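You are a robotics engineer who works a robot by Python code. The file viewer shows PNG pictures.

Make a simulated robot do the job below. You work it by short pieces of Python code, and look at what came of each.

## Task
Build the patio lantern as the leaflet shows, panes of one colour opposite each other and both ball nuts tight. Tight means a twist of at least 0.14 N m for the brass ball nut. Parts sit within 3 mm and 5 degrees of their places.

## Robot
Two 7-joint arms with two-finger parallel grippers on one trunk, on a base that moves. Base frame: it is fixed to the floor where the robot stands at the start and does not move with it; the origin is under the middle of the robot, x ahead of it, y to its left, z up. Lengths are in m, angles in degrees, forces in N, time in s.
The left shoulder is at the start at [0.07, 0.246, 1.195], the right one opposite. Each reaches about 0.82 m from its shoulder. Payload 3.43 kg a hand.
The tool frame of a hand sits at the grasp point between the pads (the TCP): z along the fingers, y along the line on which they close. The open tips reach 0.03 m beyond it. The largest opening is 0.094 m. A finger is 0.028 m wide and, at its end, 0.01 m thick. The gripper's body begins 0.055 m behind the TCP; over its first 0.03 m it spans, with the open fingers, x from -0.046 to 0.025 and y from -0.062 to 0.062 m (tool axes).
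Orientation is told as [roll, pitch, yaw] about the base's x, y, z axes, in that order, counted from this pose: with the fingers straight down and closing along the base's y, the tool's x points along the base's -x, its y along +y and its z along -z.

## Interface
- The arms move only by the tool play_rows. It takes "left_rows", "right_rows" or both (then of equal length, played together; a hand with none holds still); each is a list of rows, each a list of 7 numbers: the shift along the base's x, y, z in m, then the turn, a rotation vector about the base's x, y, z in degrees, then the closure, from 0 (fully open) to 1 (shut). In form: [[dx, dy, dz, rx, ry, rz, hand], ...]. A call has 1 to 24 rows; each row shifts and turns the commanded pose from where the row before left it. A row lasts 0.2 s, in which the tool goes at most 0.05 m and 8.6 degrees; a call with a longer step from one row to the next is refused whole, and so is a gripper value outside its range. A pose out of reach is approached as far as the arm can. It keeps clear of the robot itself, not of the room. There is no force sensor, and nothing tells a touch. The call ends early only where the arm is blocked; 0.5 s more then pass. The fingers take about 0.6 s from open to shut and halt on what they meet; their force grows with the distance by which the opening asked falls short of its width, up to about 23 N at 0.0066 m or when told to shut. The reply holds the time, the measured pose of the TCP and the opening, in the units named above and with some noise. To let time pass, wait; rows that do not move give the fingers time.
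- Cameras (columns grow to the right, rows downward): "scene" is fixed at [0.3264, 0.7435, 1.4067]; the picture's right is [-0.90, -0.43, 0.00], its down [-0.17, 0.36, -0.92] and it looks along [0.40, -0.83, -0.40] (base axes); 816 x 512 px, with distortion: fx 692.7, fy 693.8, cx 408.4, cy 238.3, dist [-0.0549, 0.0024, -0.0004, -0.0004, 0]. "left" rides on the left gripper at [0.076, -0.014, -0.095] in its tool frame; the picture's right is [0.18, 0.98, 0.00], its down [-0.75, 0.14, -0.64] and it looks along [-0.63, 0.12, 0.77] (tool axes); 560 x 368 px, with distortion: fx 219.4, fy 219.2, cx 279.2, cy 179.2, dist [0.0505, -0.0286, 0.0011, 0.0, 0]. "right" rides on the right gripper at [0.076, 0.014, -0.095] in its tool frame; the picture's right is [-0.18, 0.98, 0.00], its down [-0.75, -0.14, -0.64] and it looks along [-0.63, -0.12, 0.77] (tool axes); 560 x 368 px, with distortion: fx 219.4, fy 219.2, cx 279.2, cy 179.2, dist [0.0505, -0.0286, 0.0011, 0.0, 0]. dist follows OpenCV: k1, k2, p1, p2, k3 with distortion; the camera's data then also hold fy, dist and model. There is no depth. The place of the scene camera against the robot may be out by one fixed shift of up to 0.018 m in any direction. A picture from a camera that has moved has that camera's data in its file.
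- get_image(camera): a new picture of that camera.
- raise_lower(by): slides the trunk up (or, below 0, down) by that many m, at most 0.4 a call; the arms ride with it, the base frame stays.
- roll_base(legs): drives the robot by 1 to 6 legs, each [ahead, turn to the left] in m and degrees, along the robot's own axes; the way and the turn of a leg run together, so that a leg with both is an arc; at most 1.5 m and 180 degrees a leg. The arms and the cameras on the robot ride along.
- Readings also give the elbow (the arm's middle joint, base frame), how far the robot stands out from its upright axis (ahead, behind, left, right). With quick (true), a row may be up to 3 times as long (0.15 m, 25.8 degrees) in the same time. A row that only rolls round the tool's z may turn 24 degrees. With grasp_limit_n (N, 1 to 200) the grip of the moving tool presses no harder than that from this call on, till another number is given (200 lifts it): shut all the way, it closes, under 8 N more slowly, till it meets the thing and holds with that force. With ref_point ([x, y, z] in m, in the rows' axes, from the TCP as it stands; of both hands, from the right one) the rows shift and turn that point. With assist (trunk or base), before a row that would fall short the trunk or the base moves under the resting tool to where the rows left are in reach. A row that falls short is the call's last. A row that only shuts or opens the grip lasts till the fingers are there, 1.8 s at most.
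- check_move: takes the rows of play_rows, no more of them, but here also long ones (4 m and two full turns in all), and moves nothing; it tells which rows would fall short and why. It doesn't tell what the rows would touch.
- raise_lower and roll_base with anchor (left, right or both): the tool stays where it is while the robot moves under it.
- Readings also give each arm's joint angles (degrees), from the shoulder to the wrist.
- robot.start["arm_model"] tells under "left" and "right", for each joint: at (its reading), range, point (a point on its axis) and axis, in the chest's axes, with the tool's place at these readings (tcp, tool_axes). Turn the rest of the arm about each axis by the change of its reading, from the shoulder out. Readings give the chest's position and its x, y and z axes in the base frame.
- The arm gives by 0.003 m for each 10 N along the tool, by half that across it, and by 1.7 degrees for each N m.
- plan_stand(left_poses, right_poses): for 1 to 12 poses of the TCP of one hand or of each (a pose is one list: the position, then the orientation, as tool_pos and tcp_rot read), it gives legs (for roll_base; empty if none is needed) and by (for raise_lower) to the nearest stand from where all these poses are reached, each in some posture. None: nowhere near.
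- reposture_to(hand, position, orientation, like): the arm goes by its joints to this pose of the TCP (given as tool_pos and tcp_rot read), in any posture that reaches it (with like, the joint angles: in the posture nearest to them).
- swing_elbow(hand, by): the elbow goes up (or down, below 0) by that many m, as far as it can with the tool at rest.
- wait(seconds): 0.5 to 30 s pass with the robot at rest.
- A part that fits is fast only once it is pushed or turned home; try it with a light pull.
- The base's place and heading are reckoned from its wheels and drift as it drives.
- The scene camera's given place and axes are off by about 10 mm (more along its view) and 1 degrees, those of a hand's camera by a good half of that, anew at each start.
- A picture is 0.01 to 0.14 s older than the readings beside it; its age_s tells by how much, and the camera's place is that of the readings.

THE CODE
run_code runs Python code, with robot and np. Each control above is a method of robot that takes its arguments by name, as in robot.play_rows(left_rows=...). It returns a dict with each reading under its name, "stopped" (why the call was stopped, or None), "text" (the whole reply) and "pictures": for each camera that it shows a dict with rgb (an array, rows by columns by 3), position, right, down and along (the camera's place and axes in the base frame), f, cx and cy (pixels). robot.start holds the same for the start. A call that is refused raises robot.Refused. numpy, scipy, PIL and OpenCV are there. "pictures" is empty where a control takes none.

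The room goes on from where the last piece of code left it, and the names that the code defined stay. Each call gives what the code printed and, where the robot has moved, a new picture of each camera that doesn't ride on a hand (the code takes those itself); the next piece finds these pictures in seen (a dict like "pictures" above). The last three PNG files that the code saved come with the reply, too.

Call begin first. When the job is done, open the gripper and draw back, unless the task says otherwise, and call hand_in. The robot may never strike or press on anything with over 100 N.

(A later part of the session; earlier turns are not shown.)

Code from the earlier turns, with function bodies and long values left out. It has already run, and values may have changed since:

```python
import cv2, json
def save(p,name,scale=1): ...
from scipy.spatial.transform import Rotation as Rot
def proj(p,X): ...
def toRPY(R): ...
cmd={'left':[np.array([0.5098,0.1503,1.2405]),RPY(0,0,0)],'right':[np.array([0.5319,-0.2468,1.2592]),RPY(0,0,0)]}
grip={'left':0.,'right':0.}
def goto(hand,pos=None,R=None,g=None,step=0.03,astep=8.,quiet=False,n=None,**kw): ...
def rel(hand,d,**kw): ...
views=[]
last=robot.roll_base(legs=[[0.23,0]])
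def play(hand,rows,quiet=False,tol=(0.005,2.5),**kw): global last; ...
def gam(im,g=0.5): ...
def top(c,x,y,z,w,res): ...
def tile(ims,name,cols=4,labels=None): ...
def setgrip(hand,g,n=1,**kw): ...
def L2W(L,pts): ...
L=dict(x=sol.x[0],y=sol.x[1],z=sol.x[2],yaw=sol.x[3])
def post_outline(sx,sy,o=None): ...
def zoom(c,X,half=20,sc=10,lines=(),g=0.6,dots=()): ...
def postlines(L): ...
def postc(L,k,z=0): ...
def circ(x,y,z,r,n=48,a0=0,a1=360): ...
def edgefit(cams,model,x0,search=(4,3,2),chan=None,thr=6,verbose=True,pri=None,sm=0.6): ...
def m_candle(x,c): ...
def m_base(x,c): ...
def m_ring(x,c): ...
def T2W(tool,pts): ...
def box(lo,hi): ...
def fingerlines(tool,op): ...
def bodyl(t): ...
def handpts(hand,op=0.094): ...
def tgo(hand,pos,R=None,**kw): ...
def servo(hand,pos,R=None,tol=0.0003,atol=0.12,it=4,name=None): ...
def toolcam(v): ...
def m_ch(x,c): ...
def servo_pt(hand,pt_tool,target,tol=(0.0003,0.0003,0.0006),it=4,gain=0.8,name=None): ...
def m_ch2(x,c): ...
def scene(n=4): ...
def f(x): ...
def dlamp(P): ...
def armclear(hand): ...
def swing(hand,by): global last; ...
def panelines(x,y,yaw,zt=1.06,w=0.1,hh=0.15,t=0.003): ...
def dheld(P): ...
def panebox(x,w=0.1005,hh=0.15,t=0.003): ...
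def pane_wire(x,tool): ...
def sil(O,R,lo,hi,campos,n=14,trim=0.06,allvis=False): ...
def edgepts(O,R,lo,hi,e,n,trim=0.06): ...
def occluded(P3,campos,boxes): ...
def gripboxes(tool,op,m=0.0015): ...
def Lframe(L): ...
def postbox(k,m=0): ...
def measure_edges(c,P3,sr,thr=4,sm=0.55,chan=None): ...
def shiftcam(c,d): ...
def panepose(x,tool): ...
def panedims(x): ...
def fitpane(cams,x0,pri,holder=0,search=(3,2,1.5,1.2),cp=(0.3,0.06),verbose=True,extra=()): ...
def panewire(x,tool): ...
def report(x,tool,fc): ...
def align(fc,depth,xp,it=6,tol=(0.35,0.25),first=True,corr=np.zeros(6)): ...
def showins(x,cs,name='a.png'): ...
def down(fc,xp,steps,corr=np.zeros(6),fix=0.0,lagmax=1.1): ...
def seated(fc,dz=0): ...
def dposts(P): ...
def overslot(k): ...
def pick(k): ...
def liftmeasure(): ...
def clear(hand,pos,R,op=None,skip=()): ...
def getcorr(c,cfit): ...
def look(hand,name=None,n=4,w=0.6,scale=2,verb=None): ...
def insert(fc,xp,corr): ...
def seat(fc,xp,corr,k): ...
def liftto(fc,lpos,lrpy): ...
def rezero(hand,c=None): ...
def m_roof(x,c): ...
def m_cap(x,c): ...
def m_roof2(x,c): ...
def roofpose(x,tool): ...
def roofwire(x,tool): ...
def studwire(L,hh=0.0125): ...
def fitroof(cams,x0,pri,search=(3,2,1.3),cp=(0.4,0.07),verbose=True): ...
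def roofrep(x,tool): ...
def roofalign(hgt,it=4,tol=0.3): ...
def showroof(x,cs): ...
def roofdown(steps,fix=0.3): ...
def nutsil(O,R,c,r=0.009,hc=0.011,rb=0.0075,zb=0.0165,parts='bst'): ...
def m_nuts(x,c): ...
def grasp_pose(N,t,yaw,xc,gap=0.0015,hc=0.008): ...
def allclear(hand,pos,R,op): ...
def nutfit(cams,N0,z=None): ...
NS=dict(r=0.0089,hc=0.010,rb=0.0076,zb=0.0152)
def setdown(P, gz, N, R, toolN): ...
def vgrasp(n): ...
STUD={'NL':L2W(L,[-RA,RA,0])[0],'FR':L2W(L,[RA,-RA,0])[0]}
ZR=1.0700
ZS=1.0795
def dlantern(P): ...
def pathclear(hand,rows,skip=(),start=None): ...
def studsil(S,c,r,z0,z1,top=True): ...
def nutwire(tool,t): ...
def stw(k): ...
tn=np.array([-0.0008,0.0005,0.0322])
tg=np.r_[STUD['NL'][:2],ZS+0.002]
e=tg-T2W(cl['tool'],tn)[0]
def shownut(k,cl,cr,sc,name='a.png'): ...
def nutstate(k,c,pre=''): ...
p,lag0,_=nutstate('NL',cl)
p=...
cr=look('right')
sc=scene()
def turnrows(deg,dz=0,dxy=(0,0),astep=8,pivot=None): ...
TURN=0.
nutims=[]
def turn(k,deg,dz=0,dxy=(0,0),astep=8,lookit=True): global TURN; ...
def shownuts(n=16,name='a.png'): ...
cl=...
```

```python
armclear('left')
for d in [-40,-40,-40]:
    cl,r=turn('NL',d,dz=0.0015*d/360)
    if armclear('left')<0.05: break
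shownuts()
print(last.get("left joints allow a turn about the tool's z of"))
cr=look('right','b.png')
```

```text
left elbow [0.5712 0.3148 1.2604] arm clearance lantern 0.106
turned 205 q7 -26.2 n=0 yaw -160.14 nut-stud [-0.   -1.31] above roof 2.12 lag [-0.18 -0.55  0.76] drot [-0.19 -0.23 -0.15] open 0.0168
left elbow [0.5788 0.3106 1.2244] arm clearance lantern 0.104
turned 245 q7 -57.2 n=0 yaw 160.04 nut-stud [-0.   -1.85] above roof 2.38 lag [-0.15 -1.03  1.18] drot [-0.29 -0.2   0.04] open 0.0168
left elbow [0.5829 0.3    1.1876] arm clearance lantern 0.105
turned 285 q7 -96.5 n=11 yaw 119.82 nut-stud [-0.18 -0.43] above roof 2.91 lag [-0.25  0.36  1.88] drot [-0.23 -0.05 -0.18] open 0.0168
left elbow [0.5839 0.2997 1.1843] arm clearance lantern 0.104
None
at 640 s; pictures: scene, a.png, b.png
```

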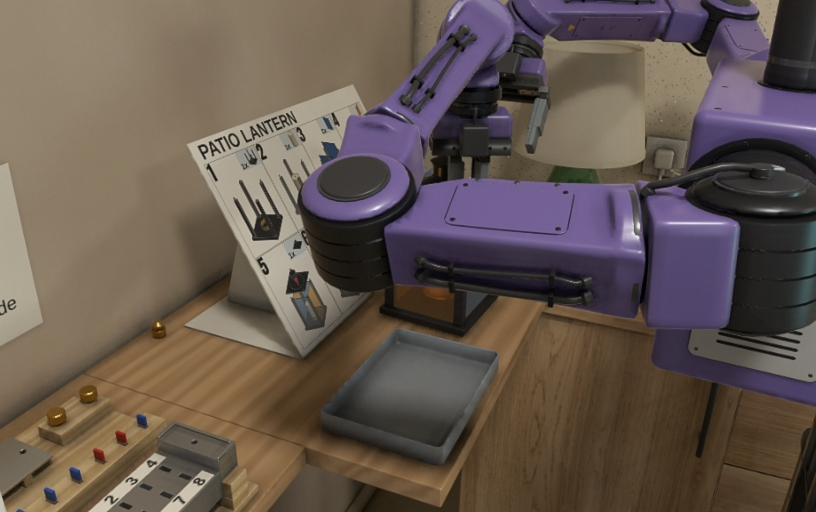

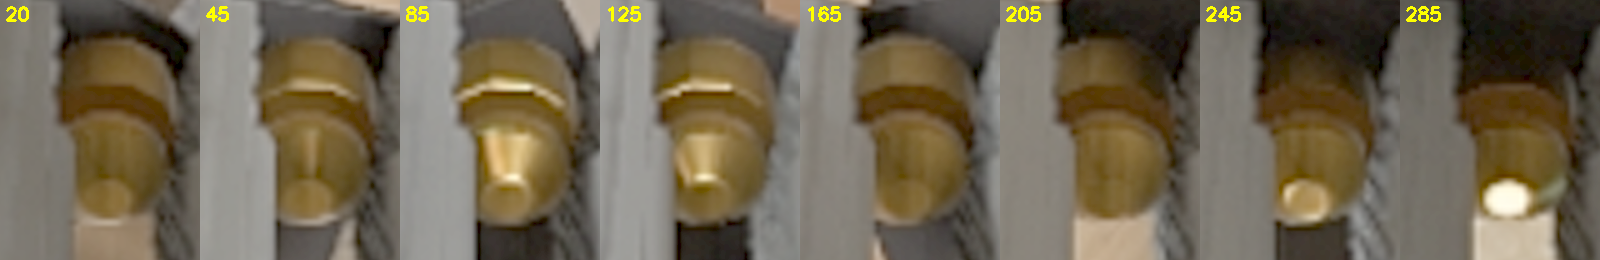

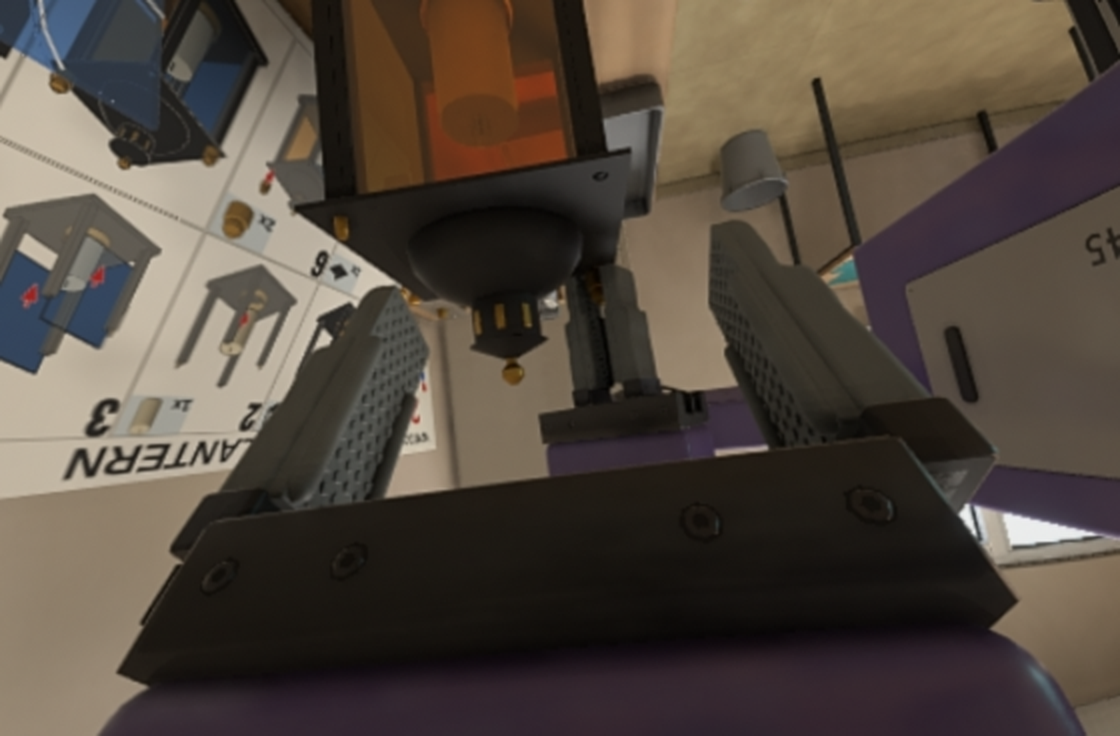

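```python
cl=look('left',verb=True); cr=look('right',verb=True); sc=scene()
nutstate('NL',cl)
shownut('NL',cl,cr,sc)
save(views[cr['id']],'b.png',2)
save(views[cl['id']],'c.png',2)
```

```text
view 335 n 11 med 0.15 dpos [-0.01  0.41  0.27] tool [ 0.6156 -0.0172  1.1051] [  0.08   0.23 119.82] tool-cmd [-0.26  0.38  1.87]
view 336 n 93 med 0.07 dpos [-0.16 -0.73 -0.13] tool [ 0.6352 -0.1853  1.1497] [  0.21 -41.98  91.67] tool-cmd [ 0.15 -0.35 -0.27]
 n=11 yaw 119.82 nut-stud [-0.19 -0.41] above roof 2.90 lag [-0.26  0.38  1.87] drot [-0.23 -0.05 -0.18] open 0.0168
at 641 s; pictures: scene, a.png, b.png, c.png
```

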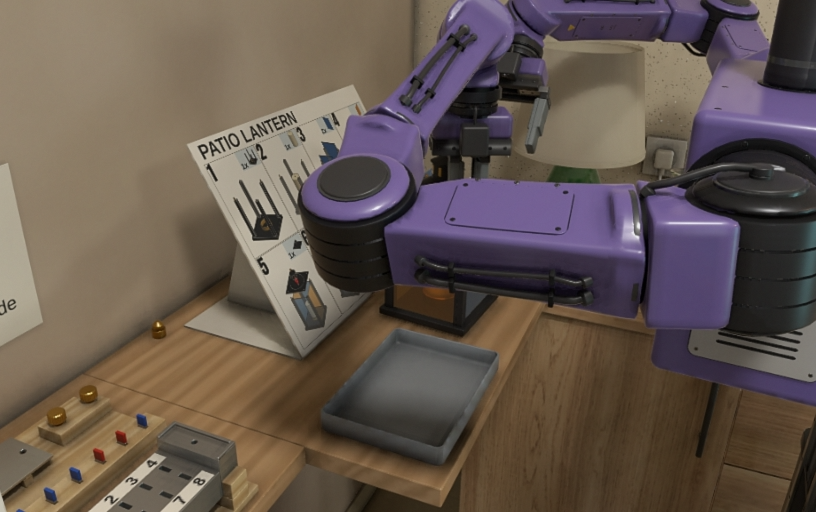

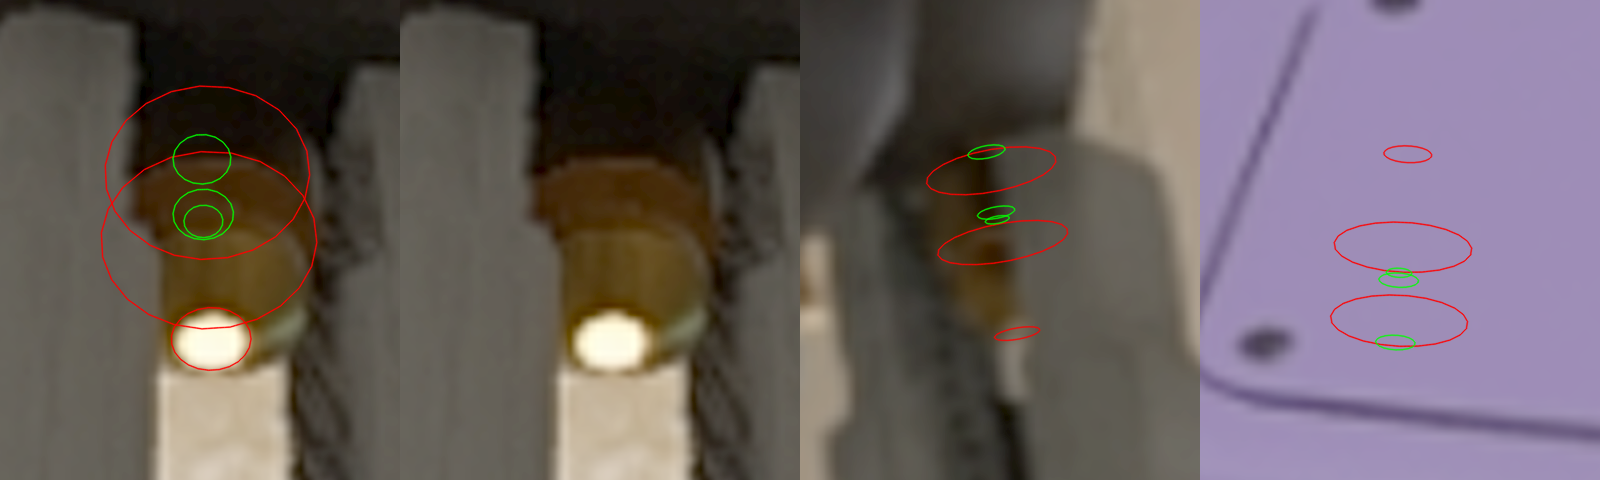

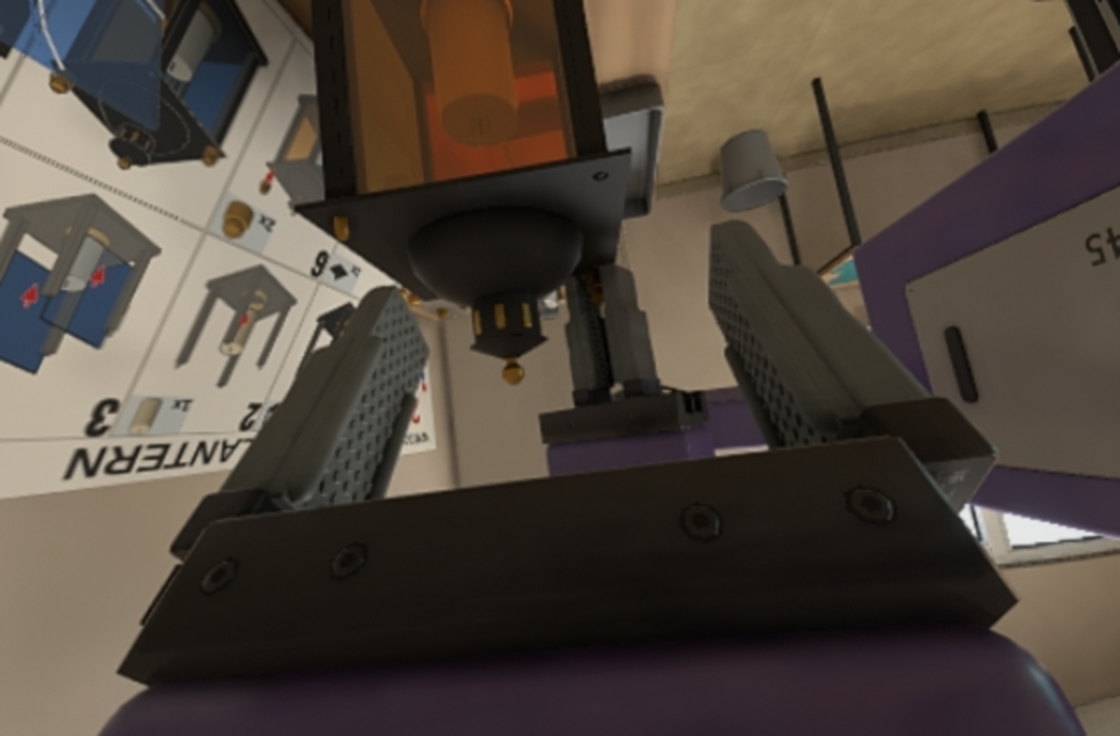

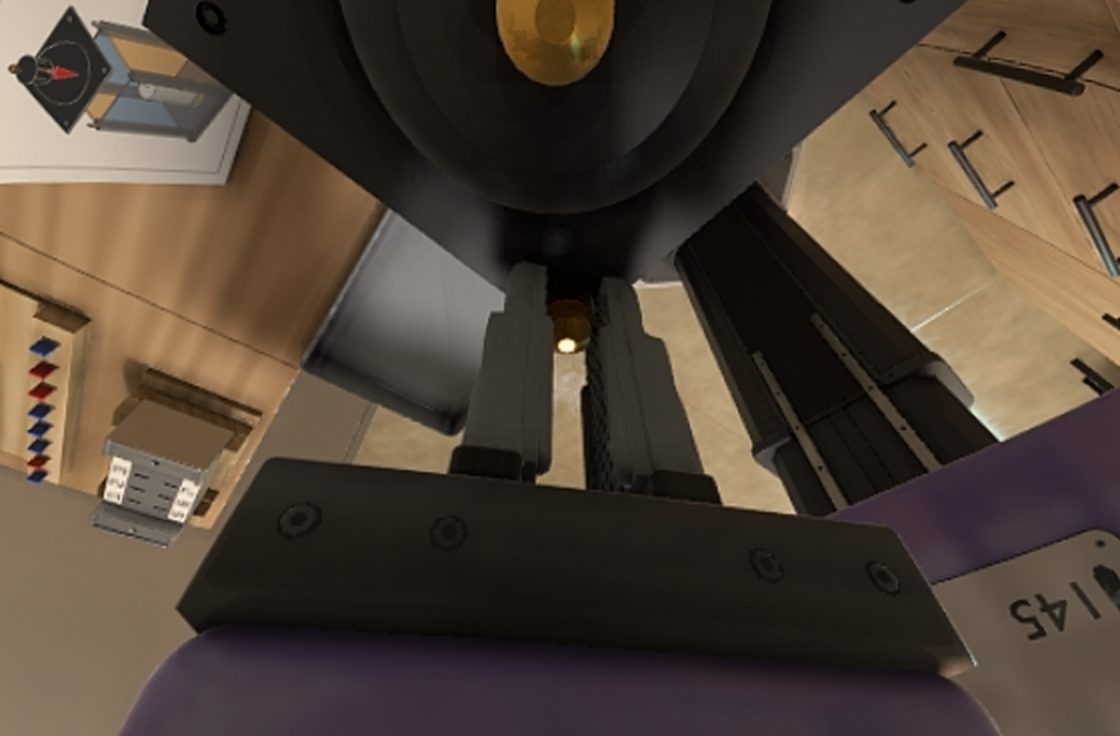

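```python
rel('left',[0,0,0.0018],quiet=True,n=2)
c=look('left',verb=True); nutstate('NL',c)
setgrip('left',0.71,2)
c=look('left',verb=True); cr=look('right'); nutstate('NL',c)
rel('left',[0,0,0.001],quiet=True,n=2)
rows=turnrows(120); print(robot.check_move(left_rows=rows)['text']); print(pathclear('left',rows,skip=('lantern',)))
shownut('NL',c,cr,scene())
```

```text
view 337 n 11 med 0.15 dpos [-0.03  0.35  0.24] tool [ 0.6157 -0.0173  1.1051] [  0.09   0.23 119.85] tool-cmd [-0.19  0.32  0.04]
 n=11 yaw 119.85 nut-stud [-0.13 -0.48] above roof 2.87 lag [-0.19  0.32  0.04] drot [-0.24 -0.04 -0.15] open 0.0168
left t=643.0 pos [ 0.6153 -0.0165  1.1055] rpy [0.1, 0.2, 119.9] open 0.0266 err(mm) [-0.6  1.1  0.5] aerr [-0.2 -0.  -0.1] q [85.3, 16.1, 110.0, 106.4, -35.2, -140.0, -96.5]
view 338 n 12 med 0.11 dpos [0.   0.12 0.24] tool [ 0.6157 -0.0164  1.1056] [  0.1    0.22 119.89] tool-cmd [-0.13  1.2   0.6 ]
 n=12 yaw 119.89 nut-stud [-0.07  0.4 ] above roof 3.43 lag [-0.13  1.2   0.6 ] drot [-0.24 -0.03 -0.11] open 0.0266
every row is in reach
(0.0869, 'other')
at 645 s; pictures: scene, a.png
```

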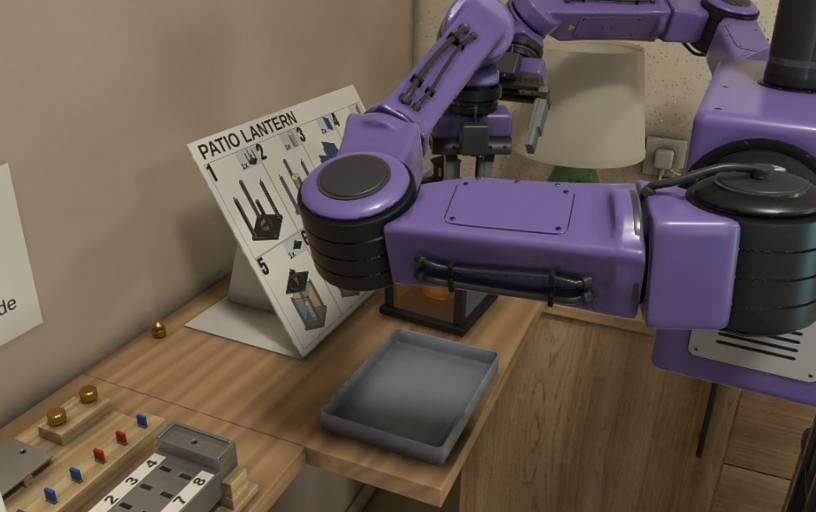

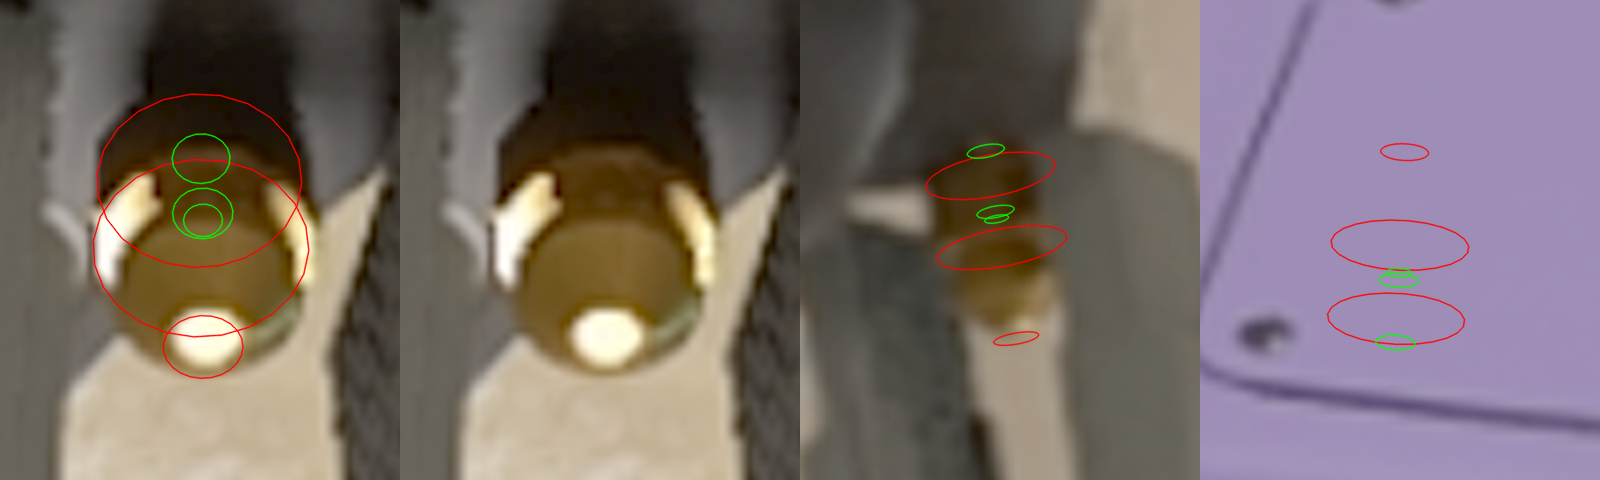

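```python
turn('NL',150,lookit=False,astep=12) if False else None
rows=turnrows(150,dxy=(0,0),astep=8); t=robot.check_move(left_rows=rows)['text']; print(t); assert 'every row is in reach' in t
play('left',rows,tol=(0.006,3))
c=look('left',verb=True); cr=look('right',n=8,verb=True); nutstate('NL',c)
sc=scene()
shownut('NL',c,cr,sc)
print(NS)
```

```text
every row is in reach
left t=649.1 pos [ 0.6145 -0.0161  1.1064] rpy [0.1, 0.2, -90.2] open 0.0266 err(mm) [-0.   0.3  0.4] aerr [ 0.2 -0.1 -0.2] q [118.2, 18.7, 80.4, 106.2, -33.5, -100.1, 24.3]
view 340 n 68 med 0.11 dpos [-0.56  0.51 -0.55] tool [ 0.6141 -0.0157  1.1058] [  0.01   0.32 -90.23] tool-cmd [-0.42  0.64 -0.22]
view 341 n 93 med 0.08 dpos [-0.04 -0.26 -0.13] tool [ 0.6351 -0.1848  1.1498] [  0.19 -41.96  91.68] tool-cmd [ 0.05  0.17 -0.16]
 n=68 yaw -90.23 nut-stud [-0.38  0.15] above roof 3.60 lag [-0.42  0.64 -0.22] drot [ 0.32 -0.01 -0.23] open 0.0266
{'r': 0.0089, 'hc': 0.01, 'rb': 0.0076, 'zb': 0.0152}
at 650 s; pictures: scene, a.png
```

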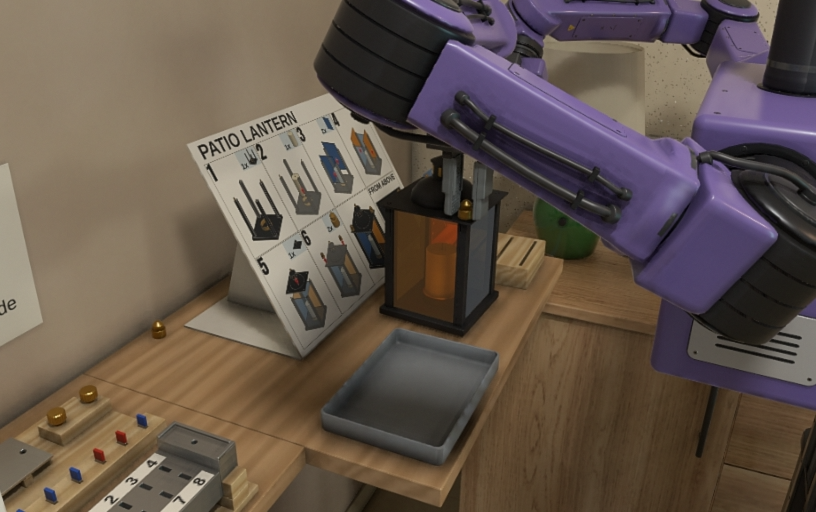

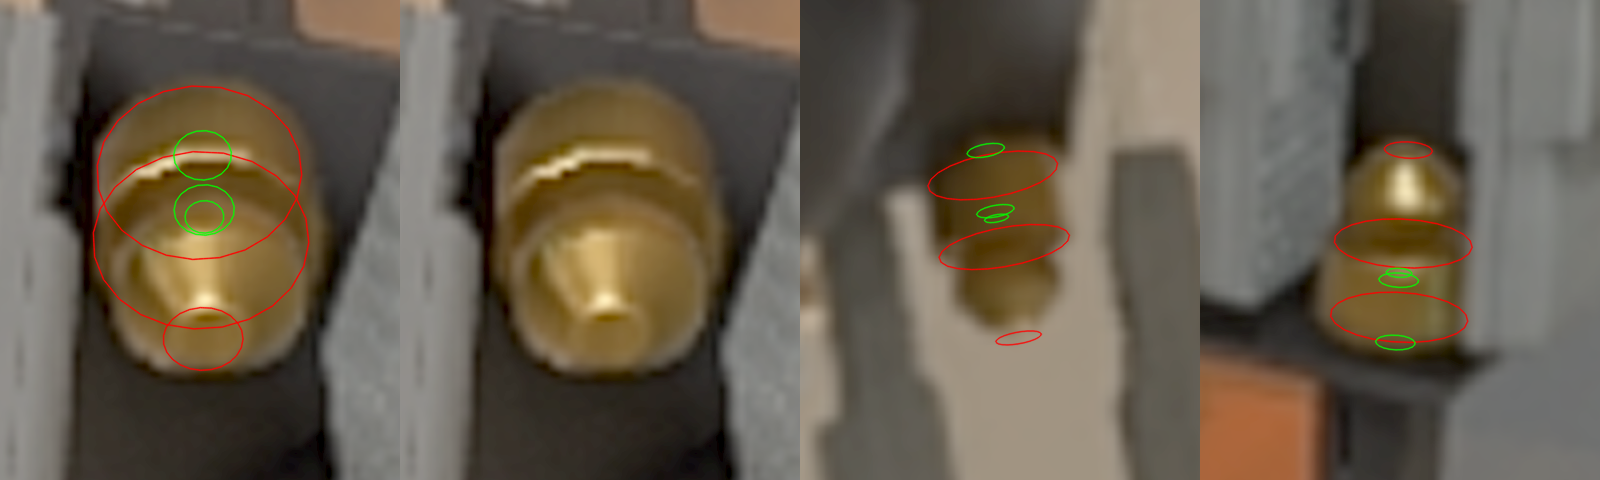

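```python
def nut3(k,cams,z0=0.002,show_=True,name='a.png'):
    def parts(c): return 'bst' if c['cam']!='right' else 'st'
    f=lambda x,c:nutsil(np.array([x[0],x[1],x[2]]),np.eye(3),c,parts=parts(c),**NS)
    x=edgefit(cams,f,np.r_[STUD[k][:2],ZR+z0],search=(4,2.5,1.5),thr=2,chan=[0.5,0.5,-1.5])
    print('nut',np.round((x-np.r_[STUD[k][:2],ZR])*1e3,2))
    if show_:
        ims=[]
        for c in cams:
            X=STUD[k]*[1,1,0]+[0,0,ZR+0.012]
            ims+= [zoom(c,X,(22,26),9,[p for p,_ in f(x,c)]+stw(k)[:1])]
        tile(ims,name,4)
    return x
REF1=(c,cr,sc)
print([k for k in c.keys()])
```

```text
['f', 'fy', 'cx', 'cy', 'dist', 'rgb', 'cam', 'position', 'right', 'down', 'along', 'id', 'tool', 'hand', 'n']
at 650 s; pictures: none, as the robot has not moved
```

```python
x=nut3('NL',[c,cr,sc])
x=nut3('NL',[c,cr],show_=False)
x=nut3('NL',[c,sc],show_=False)
print('nut in tool',c['tool'][1].T@(x-c['tool'][0]))
rows=turnrows(150,dxy=(0,0),astep=8); t=robot.check_move(left_rows=rows)['text']; print(t); print(pathclear('left',rows,skip=('lantern',)))
```

```text
fit [0.61527, -0.01745, 1.07182] [(35, 0.3), (25, 0.16), (38, 0.61)]
nut [ 0.27 -0.95  1.82]
fit [0.61526, -0.01745, 1.07185] [(35, 0.29), (25, 0.15)]
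nut [ 0.26 -0.95  1.85]
fit [0.6157, -0.01825, 1.07053] [(39, 0.4), (32, 0.35)]
nut [ 0.7  -1.75  0.53]
nut in tool [-0.0027  0.0016  0.0353]
every row is in reach
(0.0744, 'other')
at 650 s; pictures: scene, a.png
```

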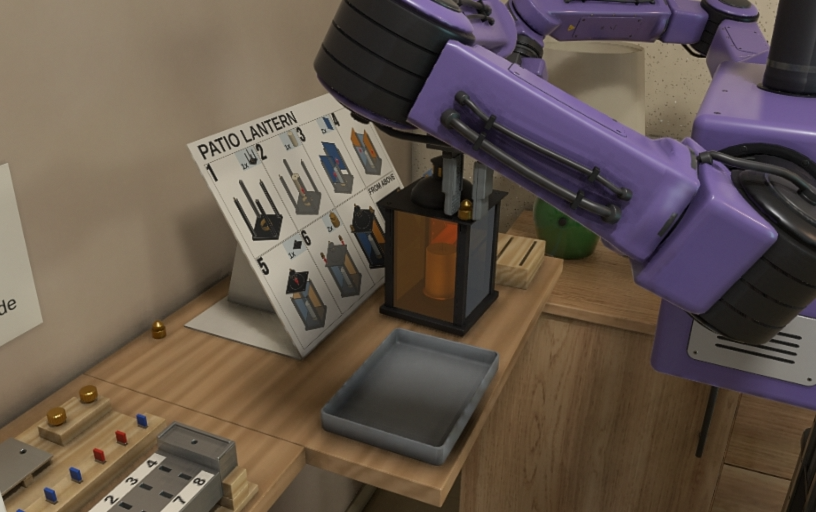

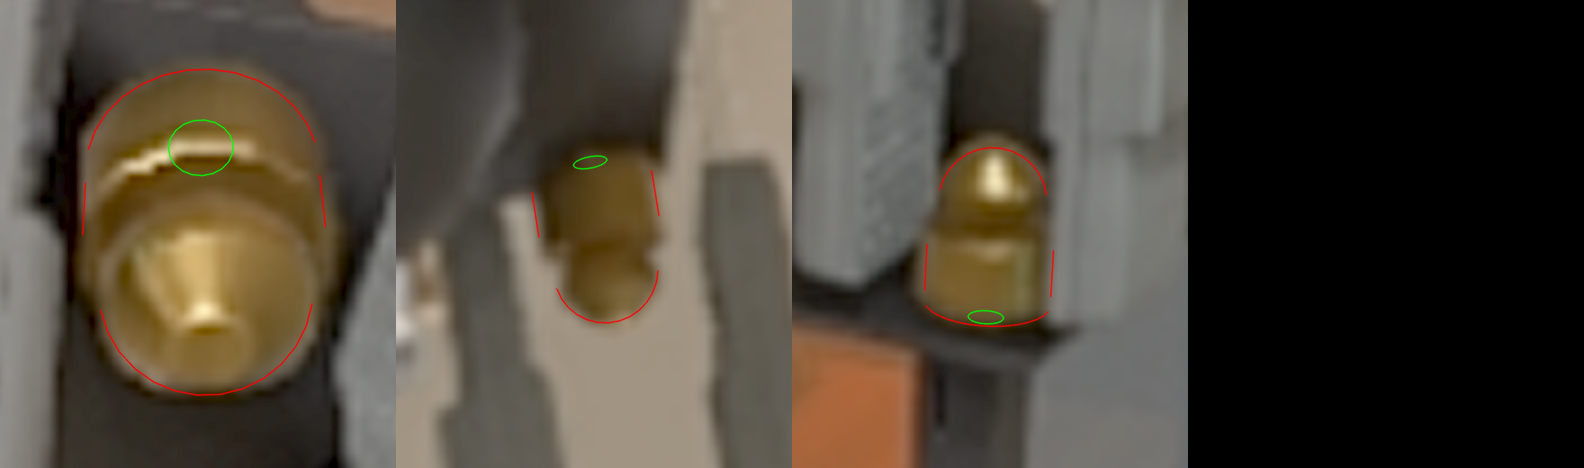

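```python
NUT=np.array([0.61527,-0.0172,1.07185])
print('nut in tool',c['tool'][1].T@(NUT-c['tool'][0]))
play('left',rows,tol=(0.006,3))
c=look('left',verb=True); cr=look('right')
x=nut3('NL',[c,cr]); 
m=nutfit([c],NUT[:2],z=NUT[2]); print('nut in tool',c['tool'][1].T@(np.r_[m,NUT[2]]-c['tool'][0]))
```

```text
nut in tool [-0.0017  0.0012  0.034 ]
left t=654.6 pos [ 0.6145 -0.0183  1.1058] rpy [0.2, 0.0, 59.9] open 0.0266 err(mm) [-0.6 -0.2 -0.2] aerr [ 0.1  0.2 -0.1] q [151.8, 2.7, 49.8, 105.6, -7.0, -70.6, 139.1]
view 342 n 29 med 0.09 dpos [ 0.31  0.51 -0.23] tool [ 0.6153 -0.0173  1.1061] [ 0.2  -0.02 59.79] tool-cmd [0.23 0.79 0.06]
fit [0.61528, -0.01516, 1.0712] [(32, 0.28), (16, 0.28)]
nut [0.28 1.34 1.2 ]
fit [0.61514, -0.01562] [(32, 0.27)]
nut in tool [-0.0014  0.0009  0.0342]
at 656 s; pictures: scene, a.png
```

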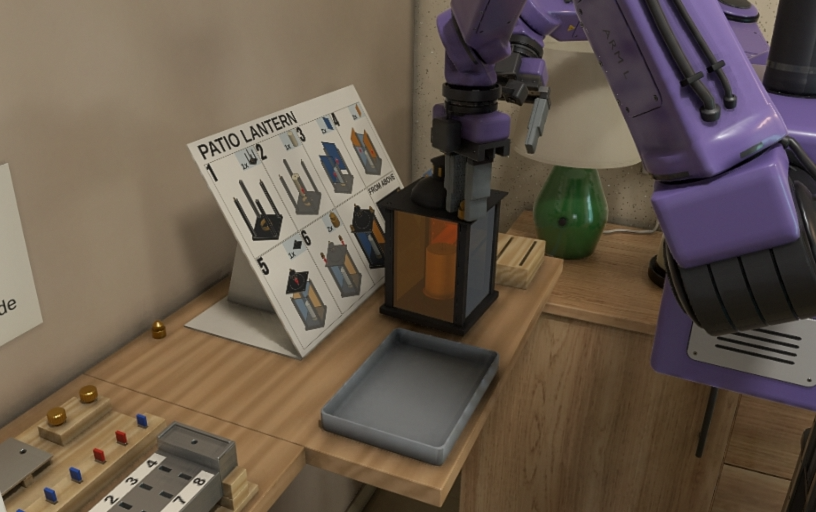

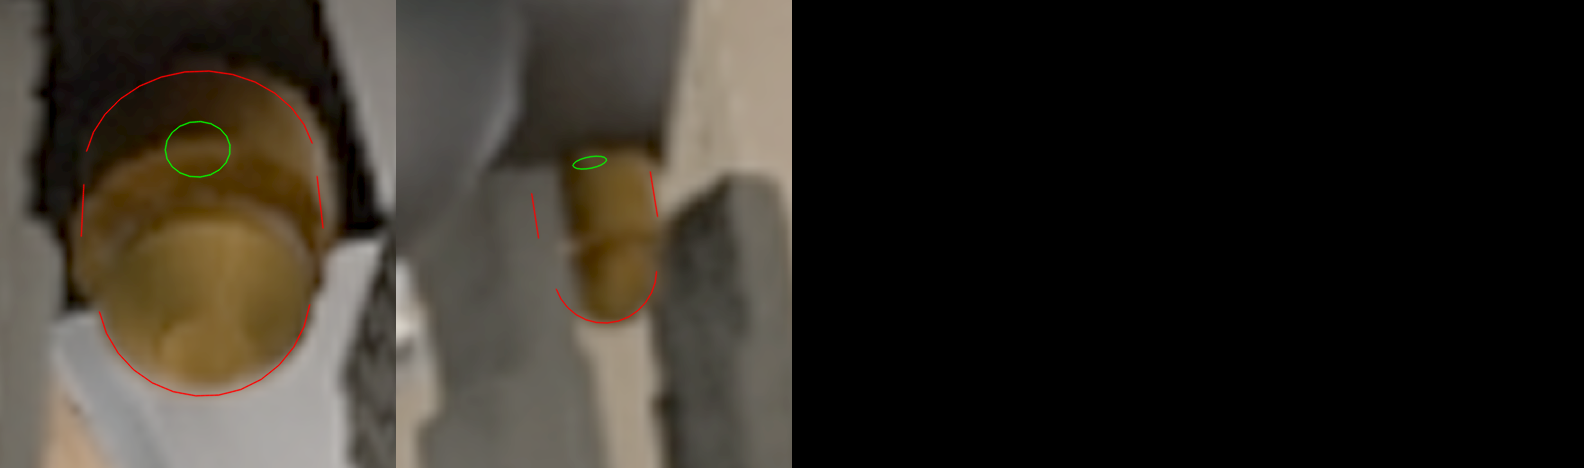

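```python
rel('left',[0,0,-0.0023],quiet=True,n=2)
c0=look('left',verb=True)
setgrip('left',1); setgrip('left',1,3)
c=look('left',verb=True)
tn=np.array([-0.0007,0.0005,c['tool'][0][2]-1.07185]); print(tn)
nutims=[]
for i in range(4):
    c,r=turn('NL',-40,dz=-0.00013)
shownuts()
```

```text
view 344 n 27 med 0.09 dpos [0.27 0.34 0.11] tool [ 0.6156 -0.0175  1.104 ] [ 0.21  0.02 59.79] tool-cmd [0.48 0.59 0.24]
left t=657.7 pos [ 0.614  -0.0183  1.1032] rpy [0.1, 0.1, 59.6] open 0.0178 err(mm) [-1.1 -0.2 -0.5] aerr [-0.   0.1 -0.4] q [151.6, 2.6, 49.7, 105.9, -7.2, -70.2, 138.9]
left t=658.4 pos [ 0.614  -0.0183  1.1032] rpy [0.1, 0.1, 59.7] open 0.0178 err(mm) [-1.1 -0.2 -0.5] aerr [-0.   0.1 -0.3] q [151.6, 2.6, 49.7, 105.9, -7.2, -70.2, 138.9]
view 345 n 27 med 0.09 dpos [0.44 0.29 0.33] tool [ 0.6152 -0.0172  1.104 ] [ 0.23  0.03 59.78] tool-cmd [0.14 0.89 0.24]
[-0.0007  0.0005  0.0321]
turned 325 q7 110.4 n=18 yaw 20.01 nut-stud [0.67 0.2 ] above roof 1.45 lag [ 0.67  0.83 -0.04] drot [ 0.21 -0.02  0.01] open 0.0178
turned 365 q7 80.1 n=16 yaw -20.15 nut-stud [ 0.74 -0.16] above roof 1.33 lag [ 0.7   0.55 -0.03] drot [ 0.08 -0.08 -0.15] open 0.0178
turned 405 q7 48.3 n=51 yaw -60.29 nut-stud [ 0.81 -0.62] above roof 0.69 lag [ 0.71  0.06 -0.54] drot [ 0.12 -0.2  -0.29] open 0.0178
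turned 445 q7 15.8 n=62 yaw -100.07 nut-stud [ 0.36 -0.79] above roof 0.71 lag [ 0.32 -0.06 -0.38] drot [ 0.02 -0.09 -0.07] open 0.0178
at 667 s; pictures: scene, a.png
```

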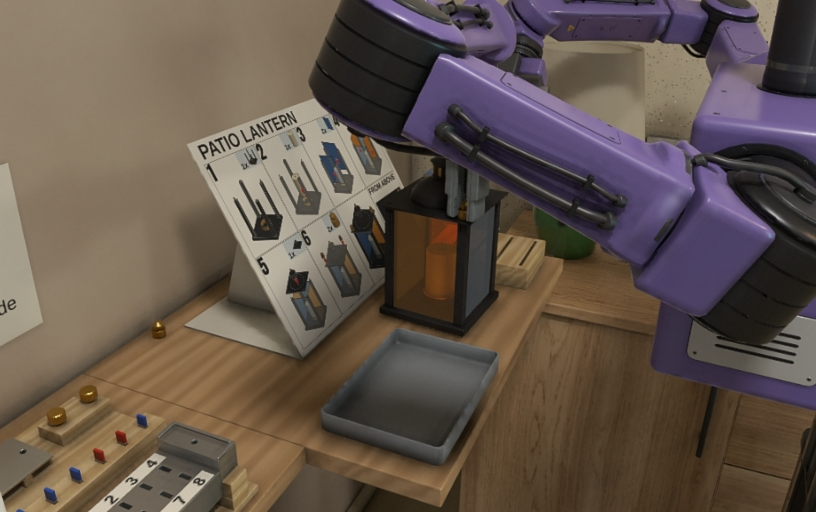

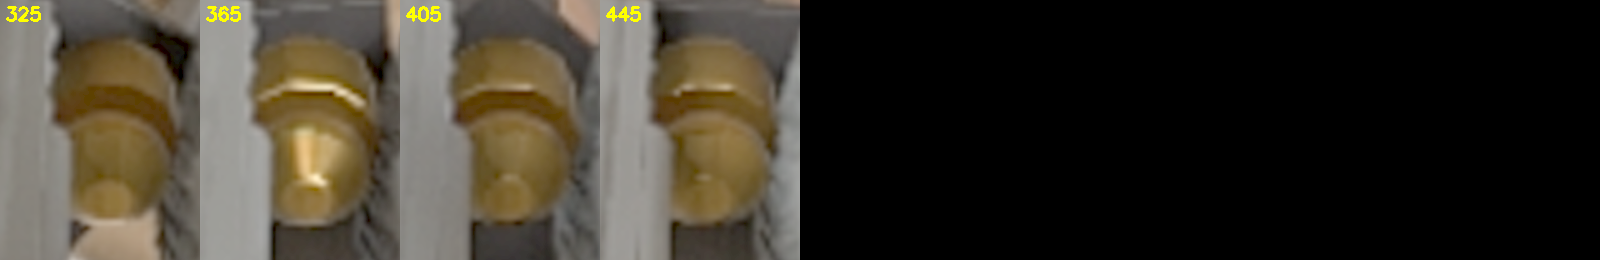

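```python
def lanmove(cr0,cr1,pts=None):
    # image shift of lantern features in the resting right camera
    g0=cv2.cvtColor(cr0['rgb'].astype(np.uint8),cv2.COLOR_RGB2GRAY).astype(np.float32); g1=cv2.cvtColor(cr1['rgb'].astype(np.uint8),cv2.COLOR_RGB2GRAY).astype(np.float32)
    out=[]
    for X in pts:
        q=np.round(proj(cr0,X)).astype(int); w=9;s=5
        T=g0[q[1]-w:q[1]+w+1,q[0]-w:q[0]+w+1]; S=g1[q[1]-w-s:q[1]+w+s+1,q[0]-w-s:q[0]+w+s+1]
        if T.shape!=(19,19) or S.shape!=(29,29): out.append(None); continue
        r=cv2.matchTemplate(cv2.resize(S,None,fx=8,fy=8,interpolation=cv2.INTER_CUBIC),cv2.resize(T,None,fx=8,fy=8,interpolation=cv2.INTER_CUBIC),cv2.TM_CCOEFF_NORMED); j,i=np.unravel_index(r.argmax(),r.shape)
        out.append((round(i/8-s,2),round(j/8-s,2),round(float(r.max()),2)))
    return out
LP=[STUD['FR']*[1,1,0]+[0,0,ZR+0.005], np.array([0.6110,-0.1290,ZR]), np.array([0.6689,-0.0746,1.142])]
cr=look('right'); print(lanmove(REF1[1],cr,LP))
for i in range(6):
    c,r=turn('NL',-23,dz=-0.00008)
    cr=look('right',w=0,n=2); print('    lantern px',lanmove(REF1[1],cr,LP), last['left_tcp_rot'])
shownuts()
```

```text
[(np.float64(0.75), np.float64(0.5), 1.0), (np.float64(0.38), np.float64(0.62), 0.98), (np.float64(0.38), np.float64(0.25), 0.98)]
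turned 468 q7 -3.4 n=32 yaw -123.21 nut-stud [-0.01 -0.77] above roof 0.61 lag [-0.02 -0.03 -0.4 ] drot [ 0.01 -0.05 -0.21] open 0.0178
    lantern px [(np.float64(0.75), np.float64(0.5), 1.0), (np.float64(0.38), np.float64(0.62), 0.97), (np.float64(0.38), np.float64(0.25), 0.98)] [0.1, 0.0, -123.2]
turned 491 q7 -22.8 n=6 yaw -146.16 nut-stud [ 0.37 -1.86] above roof 0.72 lag [ 0.43 -1.05 -0.21] drot [-0.11  0.09 -0.16] open 0.0178
    lantern px [(np.float64(0.38), np.float64(0.38), 1.0), (np.float64(0.0), np.float64(0.75), 0.98), (np.float64(0.12), np.float64(0.25), 0.99)] [0.0, -0.1, -146.2]
turned 514 q7 -41.6 n=0 yaw -169.53 nut-stud [ 0.41 -1.58] above roof 1.21 lag [ 0.59 -0.82  0.36] drot [-0.03  0.29 -0.53] open 0.0177
    lantern px [(np.float64(0.38), np.float64(0.38), 1.0), (np.float64(0.0), np.float64(0.75), 0.98), (np.float64(0.12), np.float64(0.25), 0.99)] [0.0, -0.3, -169.5]
turned 537 q7 -60.3 n=0 yaw 167.52 nut-stud [-0.36 -1.74] above roof 1.40 lag [-0.28 -1.06  0.63] drot [ 0.12  0.12 -0.48] open 0.0177
    lantern px [(np.float64(0.38), np.float64(0.38), 1.0), (np.float64(0.0), np.float64(0.75), 0.98), (np.float64(0.12), np.float64(0.25), 0.99)] [-0.1, -0.2, 167.5]
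turned 560 q7 -78.9 n=0 yaw 144.40 nut-stud [-0.47 -1.13] above roof 1.59 lag [-0.34 -0.33  0.89] drot [-0.1   0.22 -0.6 ] open 0.0177
    lantern px [(np.float64(-0.12), np.float64(0.0), 1.0), (np.float64(-0.25), np.float64(0.12), 0.99), (np.float64(-0.12), np.float64(0.12), 0.99)] [0.2, -0.1, 144.4]
turned 583 q7 -96.6 n=9 yaw 121.71 nut-stud [-0.26 -0.39] above roof 1.91 lag [-0.16  0.43  1.29] drot [-0.14  0.17 -0.29] open 0.0177
    lantern px [(np.float64(0.0), np.float64(0.0), 1.0), (np.float64(0.12), np.float64(0.25), 0.99), (np.float64(0.12), np.float64(0.12), 0.99)] [0.3, 0.1, 121.7]
at 678 s; pictures: scene, a.png
```

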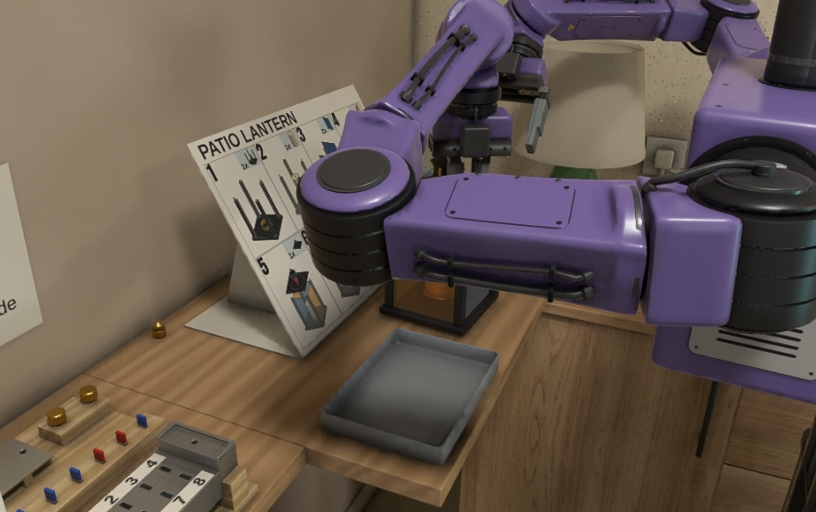

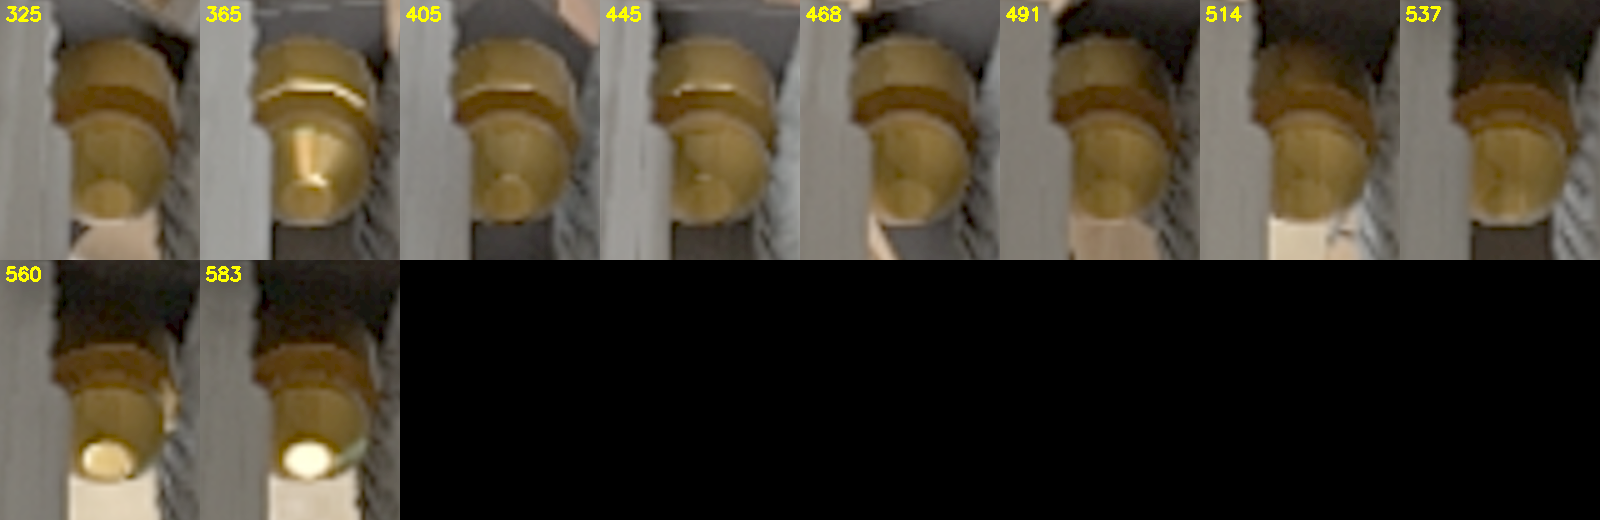

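```python
def back(deg,astep=8):
    rows=turnrows(deg,astep=astep); 
    t=robot.check_move(left_rows=rows[:24])['text']; assert 'every row is in reach' in t,t
    cc=pathclear('left',rows,skip=('lantern',)); assert cc[0]>0.012,cc
    play('left',rows,tol=(0.006,3))
rel('left',[0,0,0.0008],quiet=True,n=2)
setgrip('left',0.71,2)
rel('left',[0,0,0.0015],quiet=True,n=2)
back(-90-(toRPY(cmd['left'][1])[2]-360))
c=look('left',verb=True); cr=look('right',n=8,verb=True); sc=scene()
x=nut3('NL',[c,cr,sc]); x=nut3('NL',[c,cr],show_=False)
REF2=(c,cr,sc)
X=STUD['NL']*[1,1,0]+[0,0,ZR+0.012]
tile([zoom(REF1[1],X,(22,26),9,stw('NL')),zoom(REF2[1],X,(22,26),9,stw('NL')),zoom(REF1[2],X,(22,26),9,stw('NL')),zoom(REF2[2],X,(22,26),9,stw('NL'))],'b.png',4)
```

```text
left t=679.6 pos [ 0.616 -0.018  1.106] rpy [0.3, 0.1, 121.7] open 0.0276 err(mm) [ 0.2 -0.4  2.5] aerr [-0.2  0.2 -0.3] q [86.4, 16.5, 108.5, 106.2, -36.0, -137.5, -96.6]
left t=684.6 pos [ 0.6141 -0.0168  1.1068] rpy [-0.1, 0.0, -90.4] open 0.0276 err(mm) [-0.4 -0.3  1.8] aerr [ 0.   0.1 -0.4] q [118.2, 18.6, 79.3, 106.6, -34.4, -98.5, 23.4]
view 363 n 66 med 0.11 dpos [-0.42  0.67 -0.11] tool [ 0.6141 -0.0157  1.1064] [ -0.15   0.16 -90.36] tool-cmd [-0.39  0.84  1.38]
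view 364 n 93 med 0.07 dpos [-0.3   0.19  0.24] tool [ 0.6352 -0.185   1.1498] [  0.2  -41.98  91.71] tool-cmd [ 0.16  0.01 -0.24]
fit [0.61526, -0.01739, 1.07123] [(33, 0.2), (25, 0.11), (33, 0.5)]
nut [ 0.26 -0.89  1.23]
fit [0.61525, -0.01735, 1.07121] [(36, 0.25), (25, 0.11)]
nut [ 0.25 -0.85  1.21]
at 686 s; pictures: scene, a.png, b.png
```

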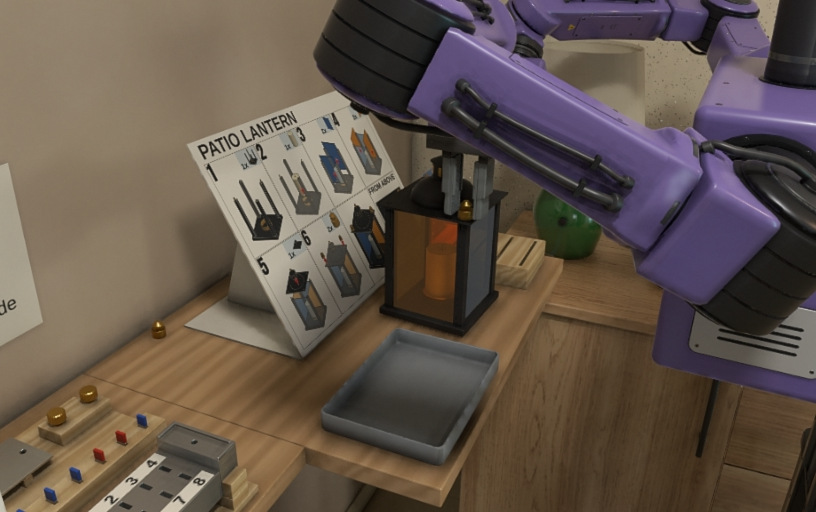

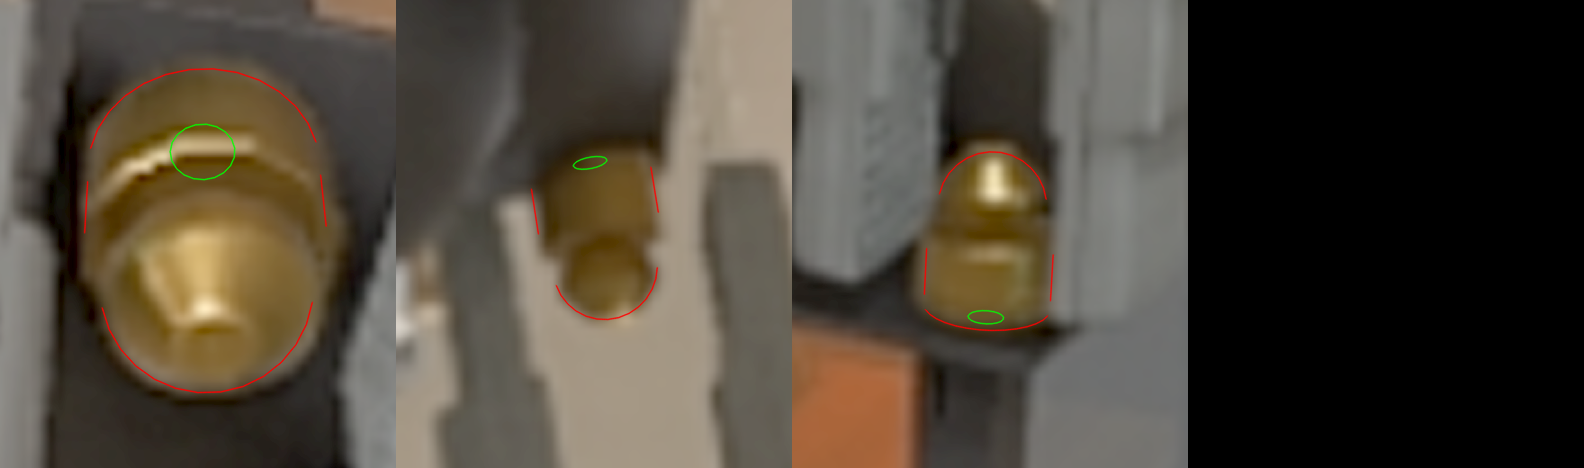

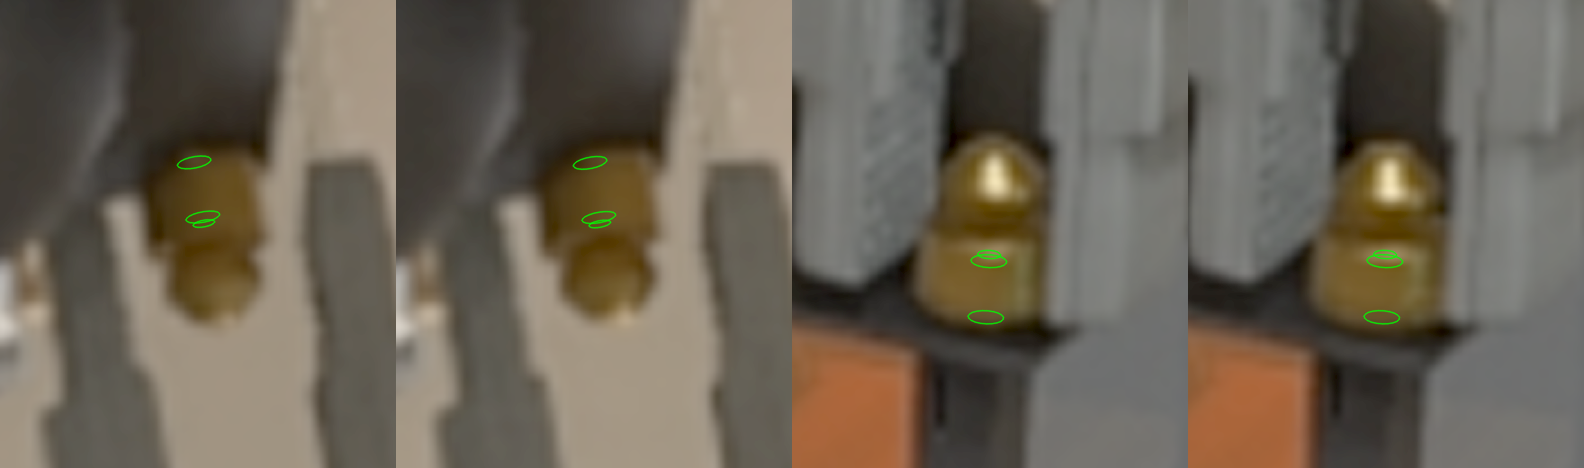

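```python
print(last['text'])
back(150)
c=look('left',verb=True)
```

```text
t: 685.8
left_tool_pos: [0.6144, -0.0166, 1.1068]
left_tcp_rot: [-0.2, 0.0, -90.4]
left_opening: 0.0276
left_joint angles: [118.2, 18.7, 79.3, 106.6, -34.4, -98.5, 23.3]
left_elbow: [0.5492, 0.3108, 1.3339]
right_tool_pos: [0.6351, -0.1854, 1.1493]
right_tcp_rot: [0.2, -42.0, 91.6]
right_opening: 0.0939
right_joint angles: [148.6, 72.0, 42.1, 121.4, -16.3, -75.9, -36.4]
right_elbow: [0.3727, -0.5175, 1.283]
trunk travel left (down, up): [-0.781, 0.059]
robot x, y, heading: [0.2265, 0.0012, 0.0]
stands out: [0.472, 0.272, 0.37, 0.591]
chest position: [0.2282, -0.0004, 1.2023]
chest axes: [[1.0, -0.001, -0.0001], [0.001, 1.0, 0.0001], [0.0001, -0.0001, 1.0]]
left t=690.2 pos [ 0.6144 -0.0189  1.1068] rpy [0.2, -0.4, 59.7] open 0.0276 err(mm) [-0.7 -0.8  1.8] aerr [ 0.4 -0.  -0.3] q [151.6, 2.1, 49.7, 106.1, -7.7, -69.4, 139.0]
view 365 n 29 med 0.08 dpos [0.4  0.4  0.29] tool [ 0.6146 -0.0185  1.1073] [ 0.12 -0.31 59.69] tool-cmd [-0.46 -0.39  2.28]
at 691 s; pictures: scene
```

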